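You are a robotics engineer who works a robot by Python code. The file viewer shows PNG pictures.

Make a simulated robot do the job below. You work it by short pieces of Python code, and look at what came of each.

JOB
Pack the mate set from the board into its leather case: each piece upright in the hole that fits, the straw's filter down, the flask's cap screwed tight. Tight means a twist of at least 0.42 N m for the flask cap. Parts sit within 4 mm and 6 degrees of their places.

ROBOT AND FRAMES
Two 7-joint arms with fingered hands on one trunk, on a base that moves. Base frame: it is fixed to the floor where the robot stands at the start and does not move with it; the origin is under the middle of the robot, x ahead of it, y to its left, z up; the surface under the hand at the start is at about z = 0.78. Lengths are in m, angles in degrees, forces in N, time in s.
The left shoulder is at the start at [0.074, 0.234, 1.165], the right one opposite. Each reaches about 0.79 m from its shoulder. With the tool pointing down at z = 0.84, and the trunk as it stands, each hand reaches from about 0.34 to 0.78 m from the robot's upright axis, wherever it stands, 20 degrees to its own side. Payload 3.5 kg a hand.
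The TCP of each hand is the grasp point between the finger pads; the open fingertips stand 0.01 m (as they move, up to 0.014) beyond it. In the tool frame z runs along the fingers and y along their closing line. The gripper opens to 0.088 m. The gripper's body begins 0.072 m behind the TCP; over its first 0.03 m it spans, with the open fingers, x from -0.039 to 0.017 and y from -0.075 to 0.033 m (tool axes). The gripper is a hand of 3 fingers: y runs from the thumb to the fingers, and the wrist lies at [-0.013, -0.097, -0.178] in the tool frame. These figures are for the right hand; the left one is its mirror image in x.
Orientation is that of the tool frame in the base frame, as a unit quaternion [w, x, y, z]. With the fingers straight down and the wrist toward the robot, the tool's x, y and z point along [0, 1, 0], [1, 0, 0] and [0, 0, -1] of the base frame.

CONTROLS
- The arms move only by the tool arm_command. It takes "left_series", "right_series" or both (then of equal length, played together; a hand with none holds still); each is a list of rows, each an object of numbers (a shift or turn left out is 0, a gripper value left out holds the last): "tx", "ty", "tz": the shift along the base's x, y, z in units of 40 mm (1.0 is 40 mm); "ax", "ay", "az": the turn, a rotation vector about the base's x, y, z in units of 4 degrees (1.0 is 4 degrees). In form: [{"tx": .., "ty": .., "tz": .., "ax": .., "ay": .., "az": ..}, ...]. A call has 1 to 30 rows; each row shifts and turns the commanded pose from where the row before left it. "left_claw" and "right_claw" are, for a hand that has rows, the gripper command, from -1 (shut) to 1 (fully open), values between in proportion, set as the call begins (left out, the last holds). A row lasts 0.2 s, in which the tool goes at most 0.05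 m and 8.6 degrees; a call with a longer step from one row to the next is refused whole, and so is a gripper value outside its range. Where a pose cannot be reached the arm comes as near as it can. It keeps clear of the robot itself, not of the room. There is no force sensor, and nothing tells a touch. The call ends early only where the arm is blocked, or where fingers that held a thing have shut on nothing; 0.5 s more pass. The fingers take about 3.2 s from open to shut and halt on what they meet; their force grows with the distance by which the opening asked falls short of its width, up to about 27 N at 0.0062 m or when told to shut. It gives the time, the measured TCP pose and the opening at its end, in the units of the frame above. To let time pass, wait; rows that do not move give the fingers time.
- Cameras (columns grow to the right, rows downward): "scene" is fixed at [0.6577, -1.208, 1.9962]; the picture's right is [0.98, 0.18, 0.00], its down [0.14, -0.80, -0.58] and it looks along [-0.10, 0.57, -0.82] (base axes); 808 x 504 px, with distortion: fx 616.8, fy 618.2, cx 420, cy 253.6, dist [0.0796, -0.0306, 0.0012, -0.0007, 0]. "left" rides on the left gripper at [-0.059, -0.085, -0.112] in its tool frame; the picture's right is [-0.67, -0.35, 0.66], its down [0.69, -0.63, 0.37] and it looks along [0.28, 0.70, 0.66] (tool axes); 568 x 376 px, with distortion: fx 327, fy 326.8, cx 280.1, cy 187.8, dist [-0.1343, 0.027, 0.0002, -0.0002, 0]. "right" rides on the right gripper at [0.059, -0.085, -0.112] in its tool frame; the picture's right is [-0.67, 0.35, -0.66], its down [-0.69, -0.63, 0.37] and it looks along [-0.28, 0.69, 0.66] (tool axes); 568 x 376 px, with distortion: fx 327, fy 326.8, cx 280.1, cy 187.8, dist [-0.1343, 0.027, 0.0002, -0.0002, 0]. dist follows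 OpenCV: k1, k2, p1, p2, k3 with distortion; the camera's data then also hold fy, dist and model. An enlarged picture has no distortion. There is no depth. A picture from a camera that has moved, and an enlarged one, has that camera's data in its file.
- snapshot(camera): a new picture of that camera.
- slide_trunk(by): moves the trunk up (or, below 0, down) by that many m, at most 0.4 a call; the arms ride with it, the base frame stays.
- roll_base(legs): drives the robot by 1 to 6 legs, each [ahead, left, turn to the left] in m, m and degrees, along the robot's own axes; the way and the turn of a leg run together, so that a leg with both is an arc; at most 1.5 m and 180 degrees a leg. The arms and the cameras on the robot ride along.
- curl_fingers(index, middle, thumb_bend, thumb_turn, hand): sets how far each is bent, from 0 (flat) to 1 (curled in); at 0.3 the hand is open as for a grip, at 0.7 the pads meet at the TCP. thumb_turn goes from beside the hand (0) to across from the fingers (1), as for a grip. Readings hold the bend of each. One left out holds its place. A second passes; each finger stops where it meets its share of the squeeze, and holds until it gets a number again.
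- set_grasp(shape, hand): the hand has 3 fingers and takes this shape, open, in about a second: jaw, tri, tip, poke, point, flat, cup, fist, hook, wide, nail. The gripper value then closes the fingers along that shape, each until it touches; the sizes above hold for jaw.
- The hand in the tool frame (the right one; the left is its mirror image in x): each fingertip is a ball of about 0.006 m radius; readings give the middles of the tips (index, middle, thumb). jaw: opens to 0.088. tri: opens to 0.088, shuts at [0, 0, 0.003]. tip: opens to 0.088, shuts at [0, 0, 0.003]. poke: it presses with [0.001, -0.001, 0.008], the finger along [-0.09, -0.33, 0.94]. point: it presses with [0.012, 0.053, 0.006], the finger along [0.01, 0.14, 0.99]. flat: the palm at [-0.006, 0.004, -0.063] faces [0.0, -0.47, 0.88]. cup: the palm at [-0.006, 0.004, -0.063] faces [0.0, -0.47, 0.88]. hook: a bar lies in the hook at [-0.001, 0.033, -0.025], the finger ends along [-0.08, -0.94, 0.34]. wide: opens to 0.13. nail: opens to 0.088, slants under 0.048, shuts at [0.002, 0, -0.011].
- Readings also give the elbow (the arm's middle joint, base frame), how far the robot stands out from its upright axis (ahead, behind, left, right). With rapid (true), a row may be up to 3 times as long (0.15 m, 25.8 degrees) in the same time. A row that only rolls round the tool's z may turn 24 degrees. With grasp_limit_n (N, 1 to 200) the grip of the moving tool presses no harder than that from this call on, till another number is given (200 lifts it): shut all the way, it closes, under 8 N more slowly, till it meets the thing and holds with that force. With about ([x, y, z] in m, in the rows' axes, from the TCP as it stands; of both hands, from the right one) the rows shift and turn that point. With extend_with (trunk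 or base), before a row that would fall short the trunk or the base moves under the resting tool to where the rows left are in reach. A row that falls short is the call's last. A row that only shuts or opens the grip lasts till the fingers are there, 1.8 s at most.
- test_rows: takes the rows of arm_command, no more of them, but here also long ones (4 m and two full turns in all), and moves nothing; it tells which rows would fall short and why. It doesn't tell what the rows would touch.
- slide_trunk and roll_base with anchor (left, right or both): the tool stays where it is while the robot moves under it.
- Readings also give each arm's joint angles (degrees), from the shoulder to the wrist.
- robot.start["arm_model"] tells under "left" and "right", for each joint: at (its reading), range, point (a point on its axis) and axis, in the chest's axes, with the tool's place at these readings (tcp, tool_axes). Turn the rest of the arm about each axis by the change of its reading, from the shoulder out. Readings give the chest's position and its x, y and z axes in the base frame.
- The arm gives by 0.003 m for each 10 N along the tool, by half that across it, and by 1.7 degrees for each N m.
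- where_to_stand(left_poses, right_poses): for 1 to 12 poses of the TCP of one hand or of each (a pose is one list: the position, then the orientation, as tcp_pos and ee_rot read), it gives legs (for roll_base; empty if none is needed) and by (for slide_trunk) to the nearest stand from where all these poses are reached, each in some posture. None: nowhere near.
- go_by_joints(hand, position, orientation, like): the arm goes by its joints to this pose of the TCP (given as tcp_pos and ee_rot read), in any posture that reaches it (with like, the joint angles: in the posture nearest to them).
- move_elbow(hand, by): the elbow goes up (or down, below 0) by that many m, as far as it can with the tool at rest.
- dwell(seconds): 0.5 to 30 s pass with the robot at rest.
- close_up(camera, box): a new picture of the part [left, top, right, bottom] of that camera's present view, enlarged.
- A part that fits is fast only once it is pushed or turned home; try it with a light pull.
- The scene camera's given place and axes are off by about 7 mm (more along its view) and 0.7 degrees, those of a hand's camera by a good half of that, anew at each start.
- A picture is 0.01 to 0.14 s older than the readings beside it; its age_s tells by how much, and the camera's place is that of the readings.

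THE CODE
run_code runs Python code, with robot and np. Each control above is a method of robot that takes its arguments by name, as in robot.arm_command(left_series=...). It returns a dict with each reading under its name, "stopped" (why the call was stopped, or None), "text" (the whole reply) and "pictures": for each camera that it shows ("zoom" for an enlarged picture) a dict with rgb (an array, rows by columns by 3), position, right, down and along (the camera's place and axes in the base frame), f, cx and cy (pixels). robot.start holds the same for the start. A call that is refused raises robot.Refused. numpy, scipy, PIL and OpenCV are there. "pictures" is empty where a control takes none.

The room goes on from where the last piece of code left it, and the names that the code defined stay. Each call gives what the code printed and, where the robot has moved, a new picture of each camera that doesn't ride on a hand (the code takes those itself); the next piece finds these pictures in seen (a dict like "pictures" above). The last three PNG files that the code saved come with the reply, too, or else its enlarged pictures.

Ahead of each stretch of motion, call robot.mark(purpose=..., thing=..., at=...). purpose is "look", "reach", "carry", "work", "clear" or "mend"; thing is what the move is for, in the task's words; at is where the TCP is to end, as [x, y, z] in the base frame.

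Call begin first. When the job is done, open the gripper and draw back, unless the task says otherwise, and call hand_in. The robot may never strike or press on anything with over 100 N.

Request:
begin()

```text
The code runs in /workdir/runs/start0.
time: 0.0
left_tcp_pos: [0.5574, -0.0753, 1.1278]
left_ee_rot: [-0.001, 0.707, 0.708, 0.0]
left_grip_width: 0.0876
left_shape: jaw
left_bend: [0.3, 0.3, 0.3, 0.97]
left_fingertips: [[-0.0046, 0.0491, 0.0025], [0.0091, 0.0497, 0.0028], [0.0002, -0.0496, 0.0001]]
left_joint angles: [99.6, 15.4, -45.1, 74.3, 93.0, -131.1, 111.5]
left_elbow: [0.3718, 0.1839, 1.1811]
right_tcp_pos: [0.3161, -0.464, 1.1244]
right_ee_rot: [-0.001, 0.707, 0.707, 0.0]
right_grip_width: 0.0878
right_shape: jaw
right_bend: [0.3, 0.3, 0.3, 0.97]
right_fingertips: [[0.005, 0.0486, 0.0026], [-0.009, 0.05, 0.0026], [-0.0001, -0.0501, 0.001]]
right_joint angles: [-42.5, 80.9, 80.6, 122.8, 127.2, -98.5, 47.7]
right_elbow: [-0.0328, -0.5333, 1.1668]
trunk travel left (down, up): [-0.227, 0.228]
robot x, y, heading: [-0.0009, -0.0026, -0.1]
stands out: [0.62, 0.23, 0.301, 0.6]
chest position: [0.0146, -0.0008, 1.149]
chest axes: [[0.9901, 0.0003, -0.1402], [0.0, 1.0, 0.002], [0.1402, -0.002, 0.9901]]
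at 0 s; pictures: scene
```

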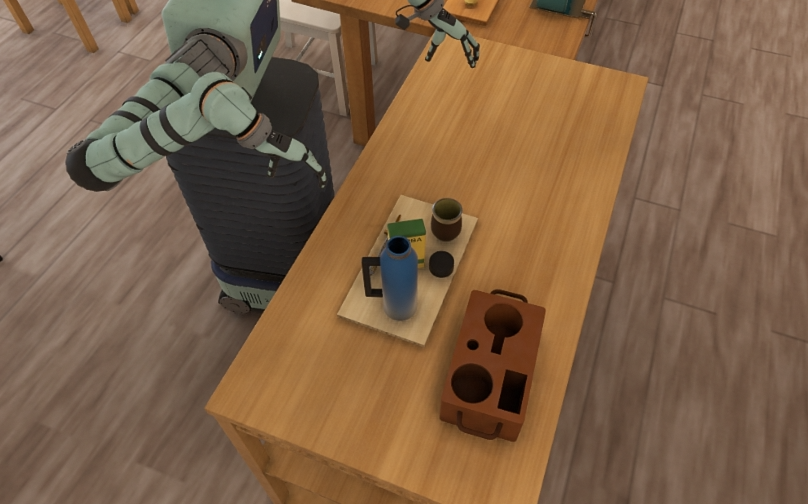

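```python
from PIL import Image
import json
print(robot.start.keys())
print(robot.start['arm_model'])
p=robot.start['pictures']['scene']
print({k:v for k,v in p.items() if k!='rgb'})
def save(p,name):
    Image.fromarray(np.asarray(p['rgb']).astype('uint8')).save(name)
z1=robot.close_up(camera='scene',box=[325,180,495,350]); save(z1['pictures']['zoom'],'z1.png')
z2=robot.close_up(camera='scene',box=[410,275,580,445]); save(z2['pictures']['zoom'],'z2.png')
print(z1['text'])
print({k:v for k,v in z1['pictures']['zoom'].items() if k!='rgb'})
```

```text
dict_keys(['stopped', 'text', 'time', 'left_tcp_pos', 'left_ee_rot', 'left_grip_width', 'left_shape', 'left_bend', 'left_fingertips', 'left_joint angles', 'left_elbow', 'right_tcp_pos', 'right_ee_rot', 'right_grip_width', 'right_shape', 'right_bend', 'right_fingertips', 'right_joint angles', 'right_elbow', 'trunk travel left (down, up)', 'robot x, y, heading', 'stands out', 'chest position', 'chest axes', 'pictures', 'arm_model'])
{'left': {'at': [99.55, 15.39, -45.1, 74.3, 93.01, -131.07, 111.45], 'range': [[-66.0, 170.0], [-23.0, 147.0], [-147.0, 147.0], [2.0, 144.0], [-164.0, 164.0], [-164.0, 164.0], [-172.0, 172.0]], 'point': [[0.0372, 0.1753, 0.0006], [0.0568, 0.2359, 0.0227], [0.1458, 0.2287, 0.0364], [0.3494, 0.1867, 0.0815], [0.39, 0.1119, 0.1258], [0.4155, -0.0569, 0.2187], [0.4545, -0.057, 0.1799]], 'axis': [[0.0004, -0.9559, -0.2936], [-0.1683, -0.2895, 0.9423], [-0.9853, 0.079, -0.1517], [0.0977, -0.4682, -0.8782], [-0.1315, 0.8686, -0.4778], [-0.9233, 0.3156, -0.2191], [-0.7086, 0.0017, 0.7056]], 'slides': [False, False, False, False, False, False, False], 'tcp': [0.5366, -0.07, 0.0564], 'tool_axes': [[-0.0006, 1.0, -0.0029], [0.99, 0.001, 0.1413], [0.1413, -0.0028, -0.99]]}, 'right': {'at': [-42.55, 80.86, 80.56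, 122.83, 127.21, -98.45, 47.67], 'range': [[-66.0, 170.0], [-23.0, 147.0], [-147.0, 147.0], [2.0, 144.0], [-164.0, 164.0], [-164.0, 164.0], [-172.0, 172.0]], 'point': [[0.0371, -0.1707, 0.0013], [0.0236, -0.2365, 0.0064], [-0.0035, -0.3226, 0.0022], [-0.046, -0.5309, 0.0112], [0.0279, -0.5305, 0.0723], [0.1767, -0.4721, 0.183], [0.2156, -0.4722, 0.1441]], 'axis': [[-0.001, -0.9547, 0.2974], [-0.7382, 0.2013, 0.6439], [-0.3001, -0.9528, -0.0461], [-0.6291, 0.1613, 0.7604], [0.7652, 0.3005, 0.5693], [0.8064, -0.5825, 0.1021], [0.7085, -0.0015, -0.7057]], 'slides': [False, False, False, False, False, False, False], 'tcp': [0.2977, -0.4598, 0.0206], 'tool_axes': [[-0.0005, 1.0, -0.0025], [0.99, 0.0008, 0.1411], [0.1411, -0.0025, -0.99]]}}
{'position': array([ 0.6577, -1.208 ,  1.9962]), 'right': array([0.9844, 0.1758, 0.    ]), 'down': array([ 0.1436, -0.8041, -0.5768]), 'along': array([-0.1014,  0.5679, -0.8169]), 'f': 616.8, 'cx': 420.0, 'cy': 253.6, 'fy': 618.2, 'dist': array([ 0.0796, -0.0306,  0.0012, -0.0007,  0.    ]), 'model': 'radial', 'age_s': 0.028}
2.99 times; it has an f, cx and cy of its own
{'position': array([ 0.6577, -1.208 ,  1.9962]), 'right': array([0.9844, 0.1758, 0.    ]), 'down': array([ 0.1436, -0.8041, -0.5768]), 'along': array([-0.1014,  0.5679, -0.8169]), 'f': 1845.6, 'cx': 433.6, 'cy': 219.5, 'age_s': 0.028}
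at 0 s; pictures: z1.png, z2.png
```

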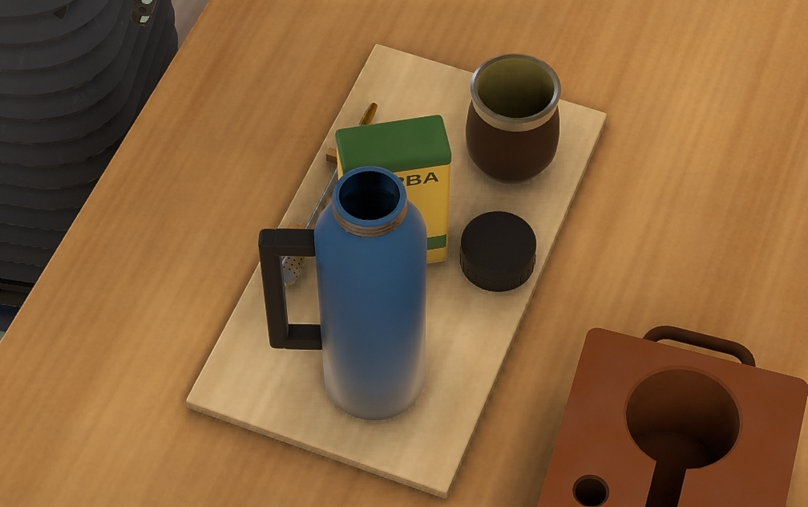

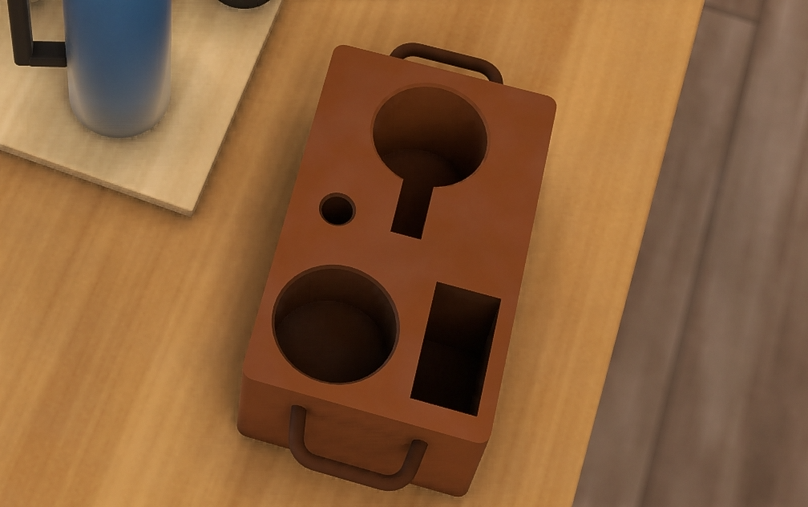

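```python
L0=robot.snapshot(camera='left')['pictures']['left']; save(L0,'l.png')
R0=robot.snapshot(camera='right')['pictures']['right']; save(R0,'r.png')
for p in (L0,R0): print({k:v for k,v in p.items() if k!='rgb'})
z3=robot.close_up(camera='scene',box=[355,200,445,290]); save(z3['pictures']['zoom'],'z3.png')
```

```text
{'position': array([ 0.4702, -0.1333,  1.2393]), 'right': array([-0.3481, -0.6688, -0.6569]), 'down': array([-0.6302,  0.6857, -0.3642]), 'along': array([ 0.6941,  0.2872, -0.6602]), 'f': 327.0, 'cx': 280.1, 'cy': 187.8, 'fy': 326.8, 'dist': array([-0.1343,  0.027 ,  0.0002, -0.0002,  0.    ]), 'model': 'radial', 'age_s': 0.038}
{'position': array([ 0.2296, -0.4071,  1.2369]), 'right': array([ 0.3504, -0.6702,  0.6542]), 'down': array([-0.6294, -0.6858, -0.3655]), 'along': array([ 0.6936, -0.2837, -0.6621]), 'f': 327.0, 'cx': 280.1, 'cy': 187.8, 'fy': 326.8, 'dist': array([-0.1343,  0.027 ,  0.0002, -0.0002,  0.    ]), 'model': 'radial', 'age_s': 0.019}
at 0 s; pictures: l.png, r.png, z3.png
```

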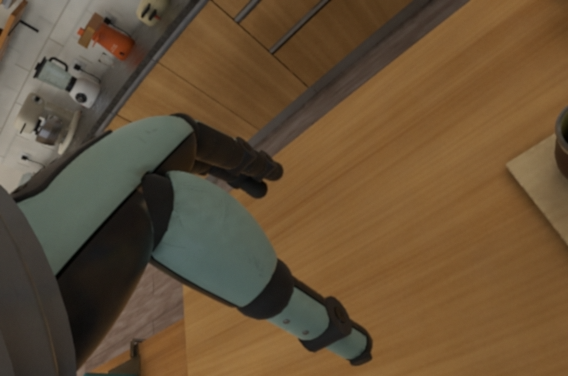

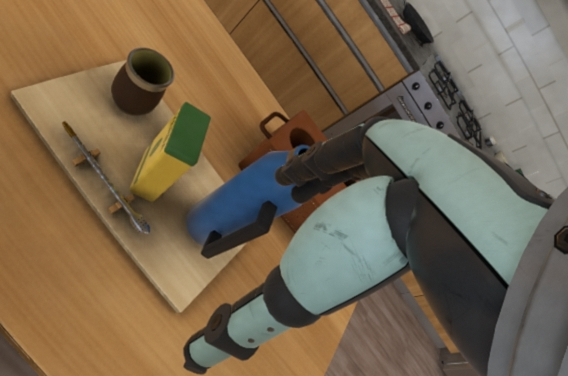

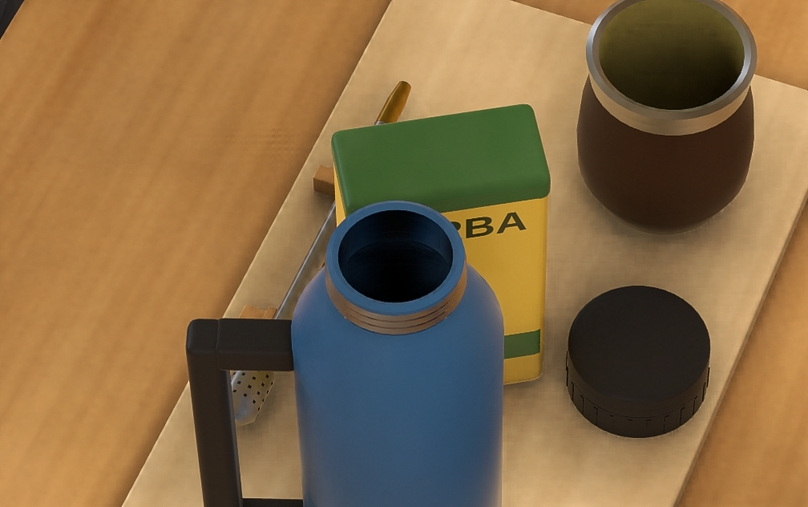

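```python
S0=robot.start['pictures']['scene']
Z1=z1['pictures']['zoom'];Z2=z2['pictures']['zoom'];Z3=z3['pictures']['zoom']
def cu(cam,box,name=None):
    p=robot.close_up(camera=cam,box=box)['pictures']['zoom']
    if name: save(p,name)
    return p
RZ1=cu('right',[0,30,230,182],'a.png')
RZ2=cu('right',[40,100,250,240],'b.png')
RZ3=cu('right',[130,100,380,320],'c.png')
for p in (RZ1,RZ2,RZ3): print(p['rgb'].shape,{k:v for k,v in p.items() if k!='rgb'})
```

```text
(377, 568, 3) {'position': array([ 0.2296, -0.4071,  1.2369]), 'right': array([ 0.3504, -0.6702,  0.6542]), 'down': array([-0.6294, -0.6858, -0.3655]), 'along': array([ 0.6936, -0.2837, -0.6621]), 'f': 686.9, 'cx': 673.4, 'cy': 384.3, 'age_s': 0.019}
(377, 568, 3) {'position': array([ 0.2296, -0.4071,  1.2369]), 'right': array([ 0.3504, -0.6702,  0.6542]), 'down': array([-0.6294, -0.6858, -0.3655]), 'along': array([ 0.6936, -0.2837, -0.6621]), 'f': 801.9, 'cx': 641.9, 'cy': 236.4, 'age_s': 0.019}
(377, 568, 3) {'position': array([ 0.2296, -0.4071,  1.2369]), 'right': array([ 0.3504, -0.6702,  0.6542]), 'down': array([-0.6294, -0.6858, -0.3655]), 'along': array([ 0.6936, -0.2837, -0.6621]), 'f': 533.8, 'cx': 328.5, 'cy': 149.1, 'age_s': 0.019}
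at 0 s; pictures: a.png, b.png, c.png
```

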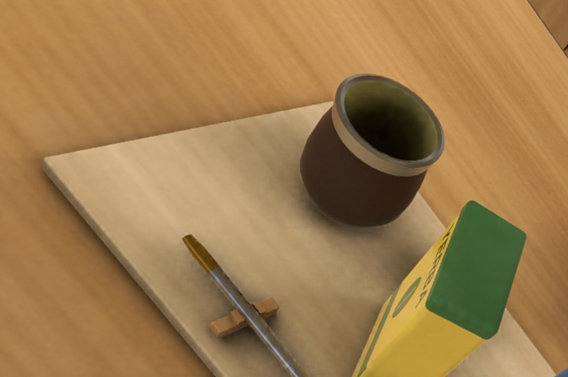

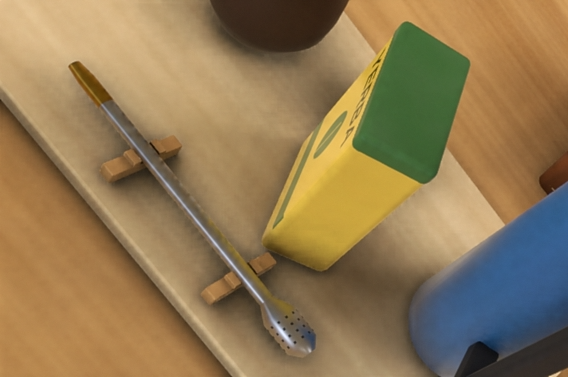

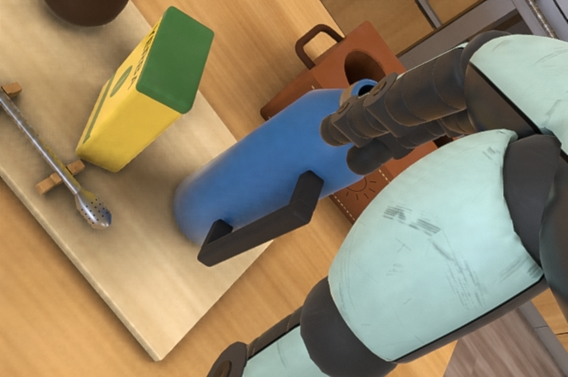

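```python
import cv2
from scipy.spatial.transform import Rotation as Rot
from scipy.optimize import least_squares
np.set_printoptions(precision=4,suppress=True,linewidth=150)
def axes(p):
    M=np.array([p['right'],p['down'],p['along']]).T
    u,s,vt=np.linalg.svd(M); return u@vt
def ray(p,uv):
    if 'dist' in p:
        K=np.array([[p['f'],0,p['cx']],[0,p.get('fy',p['f']),p['cy']],[0,0,1]])
        xy=cv2.undistortPoints(np.array([[uv]],float),K,np.array(p['dist'],float))[0,0]
    else:
        xy=[(uv[0]-p['cx'])/p['f'],(uv[1]-p['cy'])/p['f']]
    d=axes(p)@np.array([xy[0],xy[1],1.]); return np.array(p['position'],float),d/np.linalg.norm(d)
def onz(p,uv,z):
    o,d=ray(p,uv); return o+d*(z-o[2])/d[2]
def proj(p,X):
    X=np.atleast_2d(np.array(X,float)); c=(X-p['position'])@axes(p)
    if 'dist' in p:
        K=np.array([[p['f'],0,p['cx']],[0,p.get('fy',p['f']),p['cy']],[0,0,1]])
        return cv2.projectPoints(c,np.zeros(3),np.zeros(3),K,np.array(p['dist'],float))[0][:,0]
    return c[:,:2]/c[:,2:]*p['f']+[p['cx'],p['cy']]
def tri(*obs):
    A=np.zeros((3,3));b=np.zeros(3);rs=[ray(p,uv) for p,uv in obs]
    for o,d in rs:
        M=np.eye(3)-np.outer(d,d);A+=M;b+=M@o
    X=np.linalg.solve(A,b)
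    return X,[round(float(np.linalg.norm(np.cross(X-o,d))),4) for o,d in rs]
pts={'boardA':[(Z1,(376,44)),(RZ1,(44,158))],'boardD':[(Z1,(187,402)),(RZ3,(157,359))],
'gourd rim':[(Z1,(515.5,87)),(RZ1,(390,120))],'straw tip':[(Z3,(404,83)),(RZ2,(73,65))],
'straw end':[(Z3,(241,423)),(RZ2,(308,353))],
'yerba near+y':[(Z3,(331,132)),(RZ2,(354,146))],'yerba far+y':[(Z3,(531,102)),(RZ2,(405,19))],'yerba far-y':[(Z3,(551,180)),(RZ2,(472,60))],
'case near+y':[(Z2,(335,43)),(RZ3,(259,110))],'case far+y':[(Z2,(558,96)),(RZ3,(367,19))],
'handle top':[(Z3,(193,335)),(RZ3,(301,215))]}
for k,v in pts.items(): print(k,*tri(*v))
```

```text
boardA [ 0.4352 -0.2131  0.8215] [0.0084, 0.0084]
boardD [ 0.3657 -0.5609  0.7926] [0.0114, 0.0114]
gourd rim [ 0.5631 -0.3029  0.8975] [0.0063, 0.0063]
straw tip [ 0.4483 -0.2834  0.8301] [0.0085, 0.0085]
straw end [ 0.4174 -0.4575  0.8137] [0.0092, 0.0092]
yerba near+y [ 0.4453 -0.4003  0.9398] [0.0069, 0.0069]
yerba far+y [ 0.5183 -0.3739  0.9431] [0.0071, 0.0071]
yerba far-y [ 0.5327 -0.4089  0.9418] [0.0074, 0.0074]
case near+y [ 0.636  -0.4826  0.8278] [0.0124, 0.0124]
case far+y [ 0.8031 -0.5193  0.8876] [0.0046, 0.0046]
handle top [ 0.4274 -0.528   0.9803] [0.0099, 0.0099]
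at 0 s; pictures: none, as the robot has not moved
```

```python
def Rq(q): return Rot.from_quat([q[1],q[2],q[3],q[0]]).as_matrix()
def qR(R):
    q=Rot.from_matrix(R).as_quat(); return [float(q[3]),float(q[0]),float(q[1]),float(q[2])]
def tips(r,h): return np.array(r[h+'_fingertips'])@Rq(r[h+'_ee_rot']).T+r[h+'_tcp_pos']
def draw(p,sets,name,scale=1):
    im=np.ascontiguousarray(np.asarray(p['rgb']).astype('uint8'))
    if scale!=1: im=cv2.resize(im,None,fx=scale,fy=scale,interpolation=cv2.INTER_CUBIC)
    cols=[(255,0,0),(0,255,0),(0,255,255),(255,0,255),(255,255,0),(255,255,255)]
    for i,X in enumerate(sets):
        for u in proj(p,X):
            u=(u+.5)*scale-.5
            if np.all(np.abs(u)<5000): cv2.circle(im,(int(round(u[0]*16)),int(round(u[1]*16))),20,cols[i%6],-1,cv2.LINE_AA,4)
    Image.fromarray(im).save(name)
st0=robot.start
FR=cu('scene',[235,120,370,204]); FL=cu('scene',[385,0,520,84])
draw(FR,[tips(st0,'right')],'a.png');draw(FL,[tips(st0,'left')],'b.png');draw(R0,[tips(st0,'right')],'c.png',2)
print(proj(FR,tips(st0,'right')),proj(FL,tips(st0,'left')),proj(R0,tips(st0,'right')),proj(L0,tips(st0,'left')))
for uv in [(205,407),(648,77),(543,500),(440,30),(440,500)]: print(uv,onz(S0,uv,0.78))
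```

```text
[[609.1943 357.0701]
 [602.2481 390.7672]
 [300.7634 324.1382]] [[614.1497 385.4018]
 [619.8983 362.6673]
 [349.4356 341.4795]] [[292.0952 174.8032]
 [308.7568 190.1761]
 [217.1593 343.6894]] [[265.5061 174.2579]
 [250.0618 190.2962]
 [337.8511 341.7496]]
(205, 407) [ 0.1441 -0.8133  0.78  ]
(648, 77) [1.0611 0.3881 0.78  ]
(543, 500) [ 0.8309 -0.8737  0.78  ]
(440, 30) [0.4161 0.5106 0.78  ]
(440, 500) [ 0.6422 -0.9084  0.78  ]
at 0 s; pictures: a.png, b.png, c.png
```

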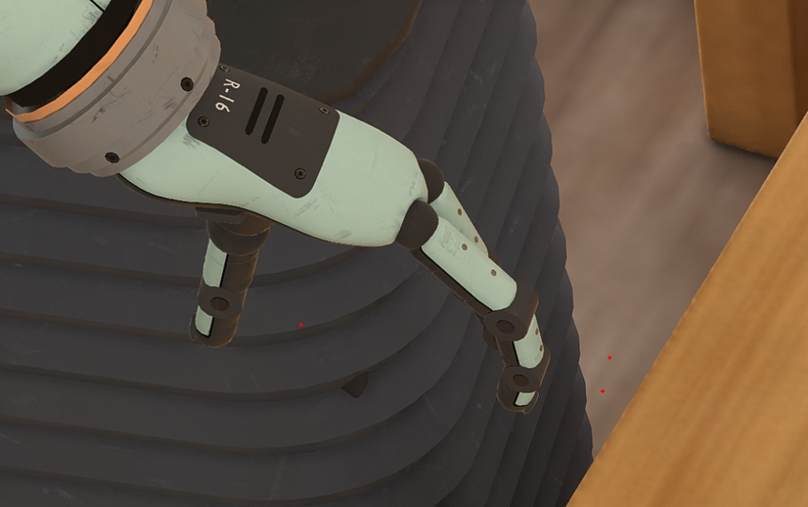

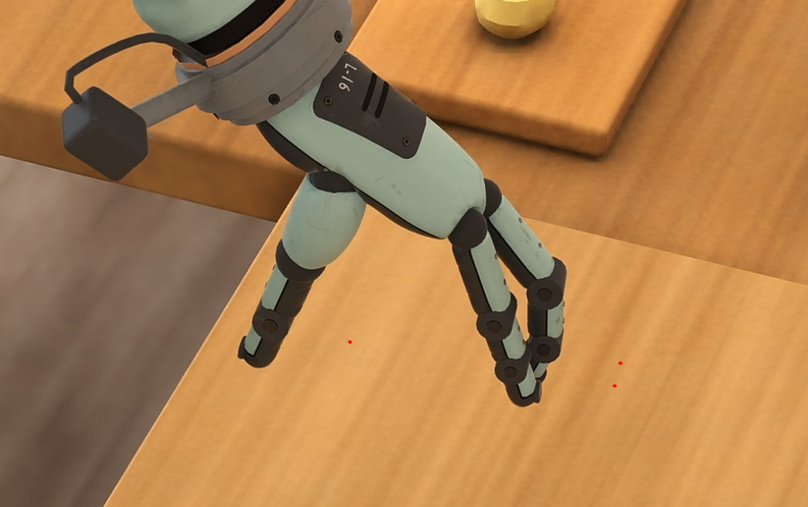

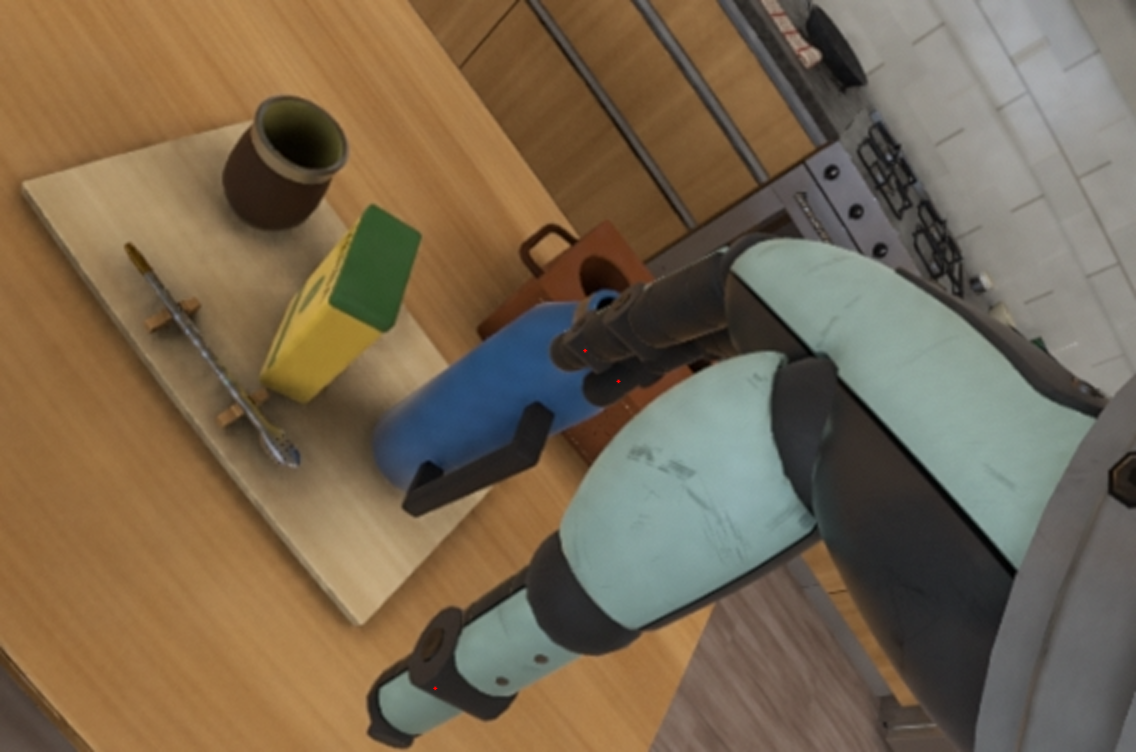

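```python
def big(cam,box,scale=5):
    W,H=(808,504) if cam=='scene' else (568,376)
    w,h=W/scale,H/scale
    nx=max(1,int(np.ceil((box[2]-box[0]-w)/(w*0.85)))+1); ny=max(1,int(np.ceil((box[3]-box[1]-h)/(h*0.85)))+1)
    T=[]
    for x in np.linspace(box[0],max(box[0],box[2]-w),nx):
        for y in np.linspace(box[1],max(box[1],box[3]-h),ny):
            x=min(x,W-w);y=min(y,H-h)
            T.append(cu(cam,[int(x),int(y),int(x+w),int(y+h)]))
    f=(616.8 if cam=='scene' else 327.)*scale
    lo=np.min([[-t['cx']/t['f'],-t['cy']/t['f']] for t in T],0)
    hi=np.max([[(t['rgb'].shape[1]-t['cx'])/t['f'],(t['rgb'].shape[0]-t['cy'])/t['f']] for t in T],0)
    cx,cy=-lo*f; sz=tuple(int(v) for v in (hi-lo)*f)
    acc=np.zeros((sz[1],sz[0],3),np.float32);wt=np.zeros((sz[1],sz[0]),np.float32)
    for t in T:
        s=f/t['f'];A=np.array([[s,0,cx-s*t['cx']],[0,s,cy-s*t['cy']]])
        hh,ww=t['rgb'].shape[:2]
        m=np.outer(np.minimum(np.arange(hh),np.arange(hh)[::-1]).clip(0,40),np.minimum(np.arange(ww),np.arange(ww)[::-1]).clip(0,40)).astype(np.float32)
        m=cv2.warpAffine(m,A,sz); acc+=cv2.warpAffine(np.asarray(t['rgb'],np.float32),A,sz,flags=cv2.INTER_CUBIC,borderMode=cv2.BORDER_REPLICATE)*m[...,None];wt+=m
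    p={k:T[0][k] for k in('position','right','down','along')};p.update(rgb=(acc/np.maximum(wt,1e-6)[...,None]).clip(0,255).astype('uint8'),f=f,cx=cx,cy=cy,cam=cam)
    return p
def crop(p,box,name=None,s=1.0,sets=(),grid=100,gamma=1.0):
    x0,y0,x1,y1=[int(v) for v in box]
    A=np.array([[s,0,-x0*s],[0,s,-y0*s]],float)
    src=p['rgb'] if s>=1 else cv2.GaussianBlur(p['rgb'],(0,0),0.4/s)
    im=cv2.warpAffine(src,A,(int((x1-x0)*s),int((y1-y0)*s)),flags=cv2.INTER_CUBIC)
    if gamma!=1: im=(255*(im/255.)**gamma).astype('uint8')
    q=dict(p);q.update(rgb=im,f=p['f']*s,cx=(p['cx']-x0)*s,cy=(p['cy']-y0)*s)
    if name: draw(q,sets,name)
    return q
import time
t=time.time()
BS=big('scene',[150,0,680,504],5); BR=big('right',[0,0,400,376],4); BL=big('left',[200,0,568,376],4)
print(time.time()-t,BS['rgb'].shape,BR['rgb'].shape,BL['rgb'].shape)
vS=crop(BS,[850,900,2100,2300],'a.png',0.9); vR=crop(BR,[0,0,1800,1700],'b.png',0.7); vL=crop(BL,[0,0,1800,1700],'c.png',0.6)
```

```text
79.40630745887756 (2496, 2624, 3) (1742, 1826, 3) (1754, 1693, 3)
at 0 s; pictures: a.png, b.png, c.png
```

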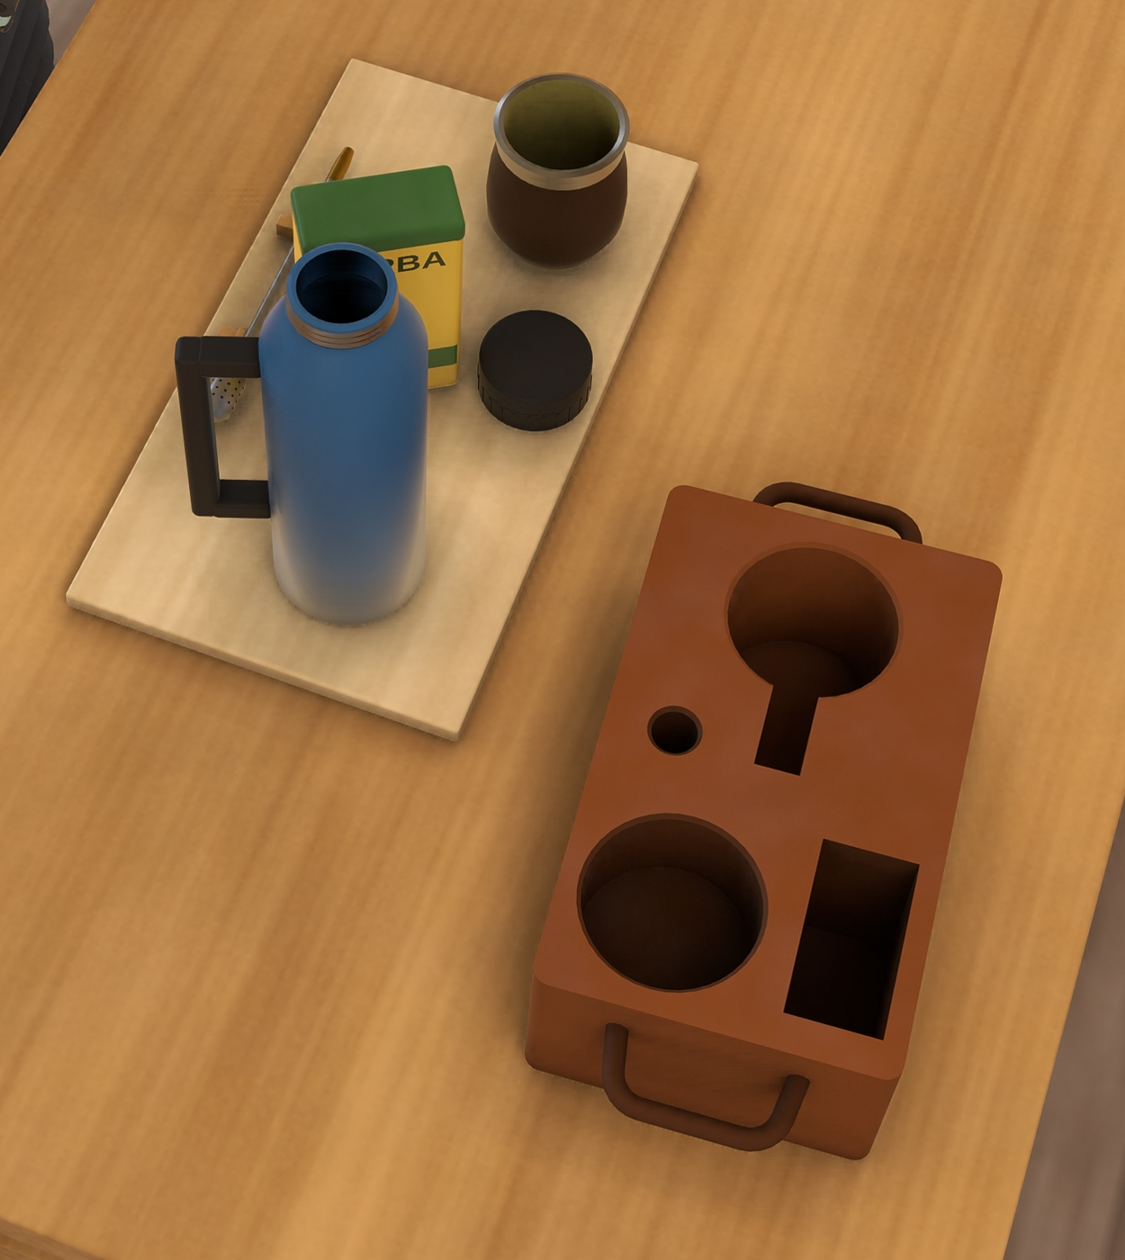

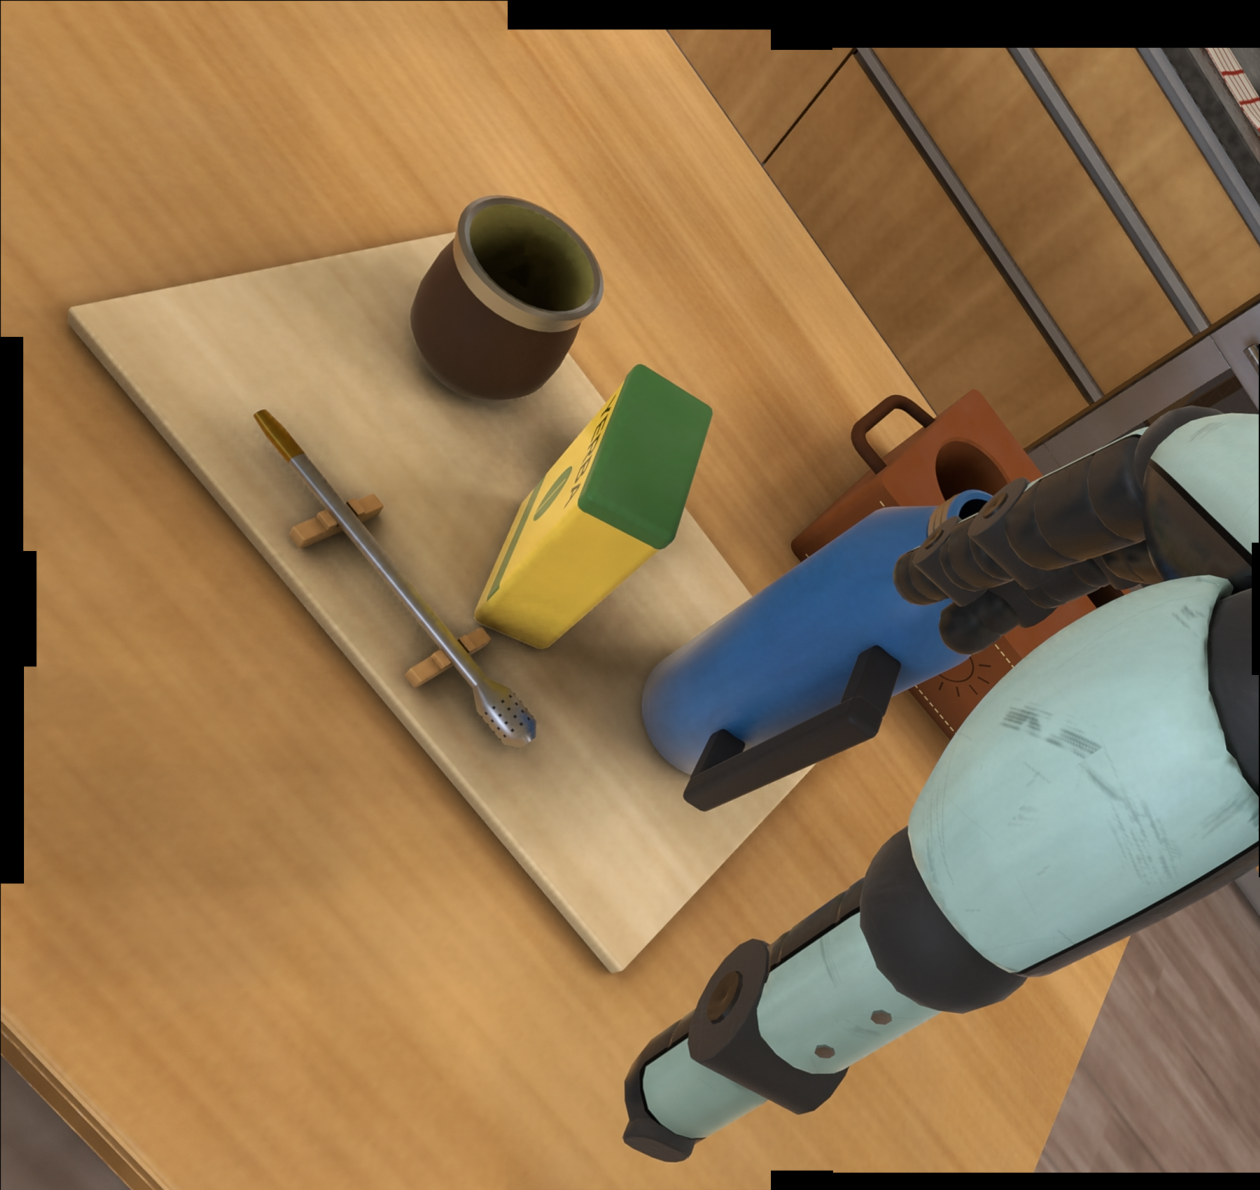

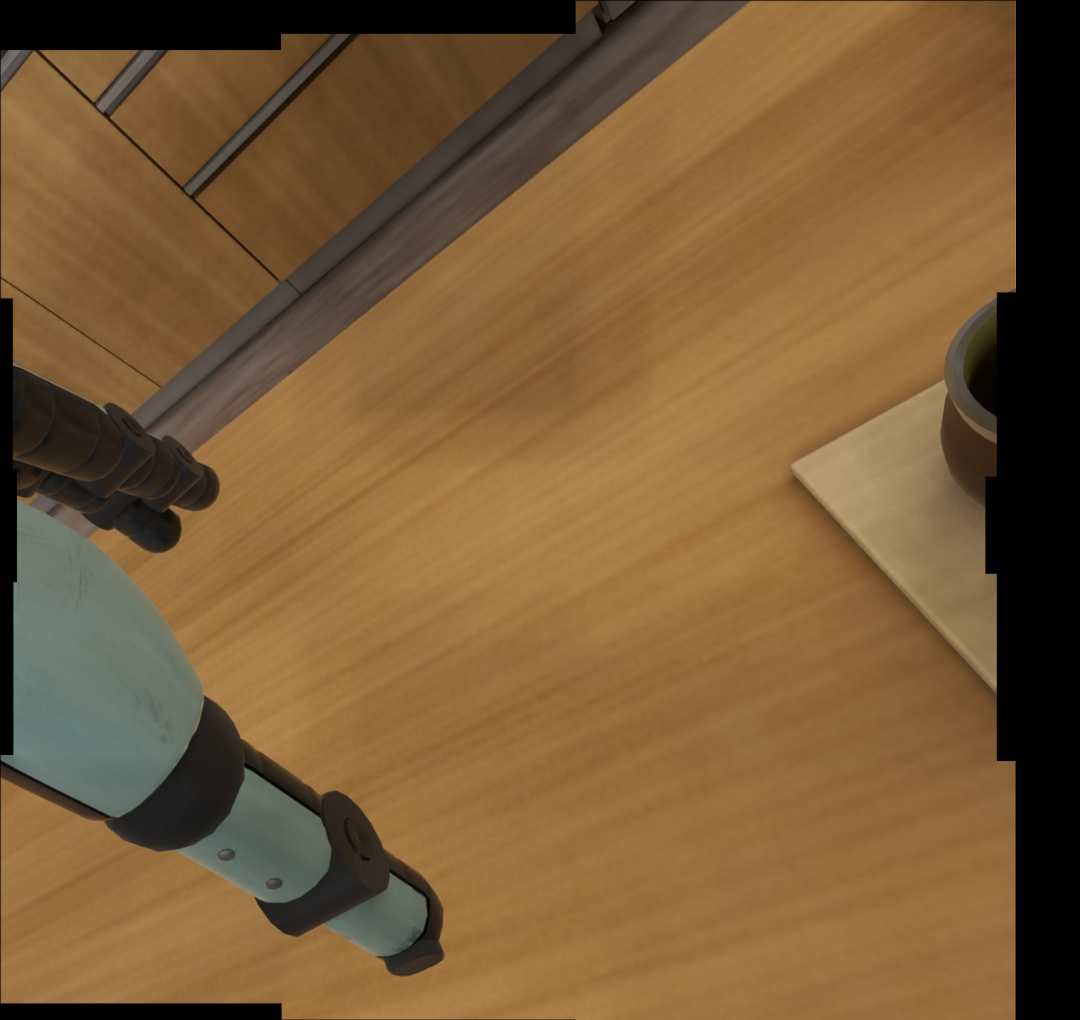

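```python
FR['cam']='scene';FL['cam']='scene';S0['cam']='scene'
for p in(Z1,Z2,Z3):p['cam']='scene'
for p in(R0,RZ1,RZ2,RZ3):p['cam']='right'
L0['cam']='left'
P={};PRI={}
def par(n,v,s=None):
    P[n]=np.atleast_1d(np.array(v,float))
    if s is not None: PRI[n]=(P[n].copy(),np.array(s,float))
par('scene',[0]*6,[.006,.006,.012,.012,.012,.012]);par('right',[0]*6,[.004,.004,.006,.007,.007,.007]);par('left',[0]*6,[.004,.004,.006,.007,.007,.007])
def campose(p,P=P):
    if '_ax' not in p: p['_ax']=axes(p)
    M=p['_ax'];c=P[p['cam']]
    if p.get('shot') in P: c=c+P[p['shot']]
    return np.array(p['position'])+M@c[:3], M@cv2.Rodrigues(c[3:].copy())[0]
def cal(p):
    o,M=campose(p);q=dict(p);q.pop('_ax',None);q.update(position=o,right=M[:,0],down=M[:,1],along=M[:,2]);return q
OBS=[]
def ob(p,kind,fn,uvs,sig=1.5,tag=''):
    uvs=np.atleast_2d(np.array(uvs,float));M=axes(p)
    d=np.array([M.T@ray(p,u)[1] for u in uvs])
    OBS.append(dict(p=p,kind=kind,fn=fn,d=d,sig=sig/p['f'],tag=tag,uv=uvs))
def resid1(o,P):
    c,M=campose(o['p'],P);d=o['d']@M.T;F=o['fn'](P)
    if o['kind']=='pt':
        v=(np.array(F)-c)@M;v/=np.linalg.norm(v);return (v-o['d'][0])/o['sig']
    if o['kind']=='line':
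        a,b=F;n=np.cross(a-c,b-c);n/=np.linalg.norm(n);return d@n/o['sig']
    if o['kind']=='circ':
        x,y,z,r=F;X=c+d*((z-c[2])/d[:,2])[:,None];e=X-[x,y,z];e/=np.linalg.norm(e,axis=1)[:,None]
        a=np.array([x,y,z])+r*e;t=np.cross([0,0,1],e);n=np.cross(a-c,t);n/=np.linalg.norm(n,axis=1)[:,None];return (d*n).sum(1)/o['sig']
    if o['kind']=='cyl':
        x,y,r=F;v=np.array([x,y])-c[:2];h=np.linalg.norm(d[:,:2],axis=1);u=d[:,:2]/h[:,None]
        return (np.abs(u[:,0]*v[1]-u[:,1]*v[0])-r)/(np.linalg.norm(v)/h)/o['sig']
def solve(free=None,show=True,obs=None):
    obs=OBS if obs is None else obs
    names=[n for n in P if free is None or n in free];sz=np.cumsum([0]+[len(P[n]) for n in names])
    def un(x):
        Q=dict(P);Q.update({n:x[sz[i]:sz[i+1]] for i,n in enumerate(names)});return Q
    x0=np.concatenate([P[n] for n in names])
    def f(x):
        Q=un(x);r=np.concatenate([resid1(o,Q) for o in obs]);r=np.sign(r)*np.sqrt(8*(np.sqrt(1+r*r/4)-1))
        return np.concatenate([r]+[(Q[n]-PRI[n][0])/PRI[n][1] for n in names if n in PRI]+[(x-x0)/1.0])
    s=least_squares(f,x0,x_scale=0.01,diff_step=None,max_nfev=30);P.update({k:v.copy() for k,v in un(s.x).items()})
    sd=un(np.sqrt(np.diag(np.linalg.inv(s.jac.T@s.jac))))
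    if show:
        print('cost',s.cost,len(s.fun))
        for n in names:
            if show is True or n in show: print(n,P[n],'+-',sd[n])
        for o in obs:
            r=resid1(o,P)
            if np.abs(r).max()>2.5: print('  big',o['p']['cam'],o['p'].get('shot'),o['tag'],np.round(r,1)[:12])
def loc(c,u,v,z): # c=(x,y,yaw)
    return np.array([c[0]+u*np.cos(c[2])-v*np.sin(c[2]),c[1]+u*np.sin(c[2])+v*np.cos(c[2]),z])
def edge(n,k,zf=None): # rect: x,y,yaw,hu,hv,z ; k: 'n','f','l','r'
    s={'n':((-1,-1),(-1,1)),'f':((1,-1),(1,1)),'l':((-1,1),(1,1)),'r':((-1,-1),(1,-1))}[k]
    return lambda P:[loc(P[n],a*P[n][3],b*P[n][4],P[n][5] if zf is None else zf(P)) for a,b in s]
def fp(n): return lambda P:P[n]
par('table',[.62,-.21,-.2,.33,.68,.78],[1,1,1,1,1,.004]);par('board',[.52,-.41,-.2,.1,.18,.795]);par('case',[.76,-.66,0,.08,.14,.88])
par('yerba',[.5,-.4,.35,.04,.022,.93]);par('gourd',[.58,-.3,.89,.035]);par('gourd_ri',[.03]);par('neck',[.53,-.52,1.03,.023]);par('neck_ri',[.019]);par('flask_r',[.037]);par('cap',[.59,-.41,.82,.029])
par('hF',[.76,-.58,.042]);par('hG',[.72,-.74,.044]);par('hS',[.7,-.66,.013])
def hole(n): return lambda P:[P[n][0],P[n][1],P['case'][5],P[n][2]]
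tr=tips(st0,'right');tl=tips(st0,'left')
const=lambda X:(lambda P:X)
ob(FR,'pt',const(tr[1]),(518,394),4,'mid');ob(FR,'pt',const(tr[2]),(213,327),5,'th')
ob(FL,'pt',const(tl[0]),(523,388),4,'idx');ob(FL,'pt',const(tl[2]),(260,349),5,'th')
ob(vR,'pt',const(tr[0]),(921,576),3,'idx');ob(vR,'pt',const(tr[1]),(966,627),3,'mid')
ob(vL,'pt',const(tl[0]),(195,486),3,'idx');ob(vL,'pt',const(tl[1]),(157,528),3,'mid')
ob(vR,'pt',const(tr[2]),(678,1090),20,'th');ob(vL,'pt',const(tl[2]),(399,913),20,'th')
ob(S0,'line',edge('table','n'),[(205,407)],1,'tn');ob(S0,'line',edge('table','r'),[(205,407)],1,'tr');ob(S0,'line',edge('table','f'),[(648,77)],1);ob(S0,'line',edge('table','l'),[(648,77)],1)
ob(vS,'line',edge('table','n'),[(96,0),(0,157)],2,'tn');ob(vS,'line',edge('table','f'),[(1124,800),(1004,1259)],2,'tf')
ob(FL,'line',edge('table','n'),[(104,506),(283,211)],2,'tn');ob(FL,'line',edge('table','l'),[(530,218),(807,285)],2,'tl')
ob(vR,'line',edge('table','f'),[(667,30),(936,414)],2,'tf');ob(vR,'line',edge('table','r'),[(1130,938),(1034,1171)],2,'tr');ob(vR,'line',edge('table','n'),[(0,1021),(163,1189)],4,'tn')
ob(vL,'line',edge('table','f'),[(750,2),(195,451)],2,'tf')
ob(vS,'line',edge('board','n'),[(351,60),(68,593)],2,'bn');ob(vS,'line',edge('board','l'),[(354,58),(697,162)],2,'bl');ob(vS,'line',edge('board','f'),[(699,164),(459,730)],2,'bf');ob(vS,'line',edge('board','r'),[(68,595),(456,731)],2,'br')
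ob(vR,'line',edge('board','l'),[(72,307),(452,233)],2,'bl');ob(vR,'line',edge('board','r'),[(620,971),(811,770)],2,'br');ob(vR,'line',edge('board','f'),[(571,356),(750,595)],2,'bf');ob(vR,'line',edge('board','n'),[(71,309),(619,969)],3,'bn')
ob(vL,'line',edge('board','f'),[(793,465),(942,380)],2,'bf');ob(vL,'line',edge('board','l'),[(793,466),(996,686)],3,'bl')
gi=lambda P:[*P['gourd'][:3],P['gourd_ri'][0]];ni=lambda P:[*P['neck'][:3],P['neck_ri'][0]]
ob(vS,'circ',fp('gourd'),[(494,122),(560,73),(629,127),(563,175)],2,'g');ob(vS,'circ',gi,[(503,122),(560,79),(620,127),(563,169)],2,'gi')
ob(vR,'circ',fp('gourd'),[(458,228),(498,196),(603,284),(562,319)],2,'g');ob(vR,'circ',gi,[(469,232),(502,205),(592,281),(558,311)],2,'gi')
ob(vL,'circ',fp('gourd'),[(945,368),(996,298)],2,'g');ob(vL,'circ',gi,[(964,366),(996,314),(996,416)],2,'gi')
ob(vS,'circ',fp('neck'),[(288,286),(342,242),(397,288),(342,332)],2,'n');ob(vS,'circ',ni,[(296,286),(342,250),(389,288),(342,323)],2,'ni')
ob(vR,'circ',fp('neck'),[(973,489),(950,508)],2,'n');ob(vR,'circ',ni,[(975,499),(959,512)],2,'ni')
fc=lambda P:[*P['neck'][:2],P['flask_r'][0]]
ob(vS,'cyl',fc,[(262,400),(272,550),(428,400),(426,540)],2,'fc');ob(vR,'cyl',fc,[(750,597),(806,560),(900,692),(960,660)],2,'fc')
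ob(vS,'circ',fp('cap'),[(480,358),(535,310),(592,358),(536,404)],2,'cap');PRI['cap']=(np.array([.59,-.41,.82,.029]),np.array([1,1,.005,1]))
ob(vS,'line',edge('yerba','l'),[(297,185),(445,165)],2,'yl');ob(vS,'line',edge('yerba','f'),[(453,172),(464,218)],2,'yf');ob(vS,'line',edge('yerba','n'),[(291,192),(298,240)],3,'yn');ob(vS,'line',edge('yerba','r'),[(310,245),(458,224)],3,'yr')
ob(vR,'line',edge('yerba','f'),[(644,365),(710,406)],2,'yf');ob(vR,'line',edge('yerba','r'),[(712,415),(674,536)],2,'yr');ob(vR,'line',edge('yerba','n'),[(586,501),(664,538)],3,'yn');ob(vR,'line',edge('yerba','l'),[(634,370),(584,495)],3,'yl')
ob(vS,'line',edge('case','n'),[(668,497),(533,968)],2,'cn');ob(vS,'line',edge('case','l'),[(688,485),(992,561)],2,'cl');ob(vS,'line',edge('case','f'),[(1002,578),(904,1068)],2,'cf');ob(vS,'line',edge('case','r'),[(545,986),(885,1079)],2,'cr')
tz=lambda P:P['table'][5]
ob(vS,'line',edge('case','r',tz),[(538,1069),(852,1159)],2,'crb')
ob(vR,'line',edge('case','f'),[(979,394),(1038,472)],2,'cf');ob(vR,'line',edge('case','l'),[(968,392),(935,420)],2,'cl');ob(vR,'line',edge('case','n',tz),[(795,555),(948,740)],3,'cnb')
ob(vS,'circ',hole('hF'),[(723,615),(812,542),(904,625),(850,696)],2,'hF');ob(vR,'circ',hole('hF'),[(934,462),(956,438),(1003,470)],3,'hF')
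ob(vS,'circ',hole('hG'),[(577,902),(672,813),(768,905),(672,993)],2,'hG');ob(vS,'circ',hole('hS'),[(647,730),(675,705),(703,730),(675,755)],2,'hS')
par('stip',[.46,-.28,.81]);ob(vS,'pt',fp('stip'),(349,149),2,'stip');ob(vR,'pt',fp('stip'),(259,412),2,'stip')
par('send',[.43,-.46,.81]);ob(vS,'pt',fp('send'),(219,419),4,'send');ob(vR,'pt',fp('send'),(527,742),4,'send')
t=time.time();solve();print(time.time()-t)
```

```text
cost 55.63467421794394 274
scene [ 0.0029  0.0028 -0.0056  0.0019  0.0197  0.0072] +- [0.0036 0.0032 0.0045 0.0025 0.0026 0.0026]
right [ 0.0048 -0.0002  0.0045  0.007  -0.0011  0.0013] +- [0.0008 0.0007 0.0016 0.0029 0.0034 0.0027]
left [-0.0047  0.0009  0.0009 -0.002   0.0015  0.001 ] +- [0.0011 0.001  0.0024 0.0049 0.0048 0.0033]
table [ 0.6415 -0.205  -0.207   0.3387  0.6854  0.7811] +- [0.0015 0.0026 0.003  0.0013 0.0028 0.0022]
board [ 0.5249 -0.397  -0.2083  0.104   0.1888  0.7925] +- [0.0012 0.0012 0.0034 0.0006 0.0008 0.0018]
case [ 0.7362 -0.6385 -0.1238  0.0797  0.1301  0.8798] +- [0.0019 0.0016 0.0042 0.0005 0.0006 0.0019]
yerba [ 0.5132 -0.4001  0.3464  0.0403  0.0193  0.9323] +- [0.0011 0.0009 0.0118 0.0005 0.0005 0.0013]
gourd [ 0.592  -0.2941  0.884   0.0349] +- [0.0011 0.0012 0.0015 0.0004]
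gourd_ri [0.0301] +- [0.0004]
neck [ 0.5193 -0.5179  1.0265  0.0239] +- [0.0011 0.0009 0.001  0.0004]
neck_ri [0.0198] +- [0.0004]
flask_r [0.0378] +- [0.0004]
cap [ 0.5957 -0.3978  0.82    0.0292] +- [0.0015 0.0038 0.005  0.0006]
hF [ 0.7455 -0.5638  0.0416] +- [0.0019 0.0016 0.0005]
hG [ 0.6967 -0.7122  0.0413] +- [0.002  0.0017 0.0005]
hS [ 0.7034 -0.7168  0.0885] +- [0.0386 0.2259 0.227 ]
stip [ 0.4744 -0.2693  0.8082] +- [0.0013 0.0019 0.0027]
send [ 0.4384 -0.4536  0.8037] +- [0.0019 0.002  0.0037]
  big scene None hS [  0.   11.3  -0.  -13.1]
9.032618999481201
at 0 s; pictures: none, as the robot has not moved
```

```python
P['hS']=np.r_[onz(cal(vS),(675,730),.88)[:2],.013];solve(show=['hS','case'])
c=cal(vS);zc=P['case'][5]
def tocase(X):
    d=np.array(X)[:2]-P['case'][:2];a=P['case'][2];return np.array([d[0]*np.cos(a)+d[1]*np.sin(a),-d[0]*np.sin(a)+d[1]*np.cos(a)])
for n,uv in dict(y1=(823,839),y2=(919,864),y3=(883,1039),y4=(784,1012),s1=(773,685),s2=(818,697),s3=(800,775),s4=(754,764)).items():
    X=onz(c,uv,zc);print(n,X,tocase(X))
for n in('hF','hG','hS'):print(n,tocase(P[n]))
vC=crop(BS,[1400,1400,2000,2200],'a.png',1.7,gamma=0.55)
vB=crop(BS,[1000,950,1600,1620],'b.png',1.9,gamma=0.7)
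vT=crop(BR,[330,550,830,1100],'c.png',2.2,gamma=0.9)
```

```text
cost 14.19824743094229 274
case [ 0.7362 -0.6385 -0.1238  0.0797  0.1301  0.8798] +- [0.0019 0.0016 0.0042 0.0005 0.0006 0.0019]
hS [ 0.6888 -0.6303  0.0125] +- [0.0018 0.0016 0.0005]
y1 [ 0.7586 -0.6724  0.8798] [ 0.0264 -0.0309]
y2 [ 0.8008 -0.6773  0.8798] [ 0.0689 -0.0306]
y3 [ 0.7906 -0.759   0.8798] [ 0.0689 -0.1129]
y4 [ 0.7486 -0.7541  0.8798] [ 0.0266 -0.1131]
s1 [ 0.7302 -0.6005  0.8798] [-0.0107  0.037 ]
s2 [ 0.7508 -0.6032  0.8798] [0.0102 0.0368]
s3 [ 0.746  -0.6433  0.8798] [ 0.0104 -0.0036]
s4 [ 0.7254 -0.6413  0.8798] [-0.0104 -0.0041]
hF [0.0001 0.0753]
hG [-0.0301 -0.078 ]
hS [-0.048   0.0023]
at 0 s; pictures: a.png, b.png, c.png
```

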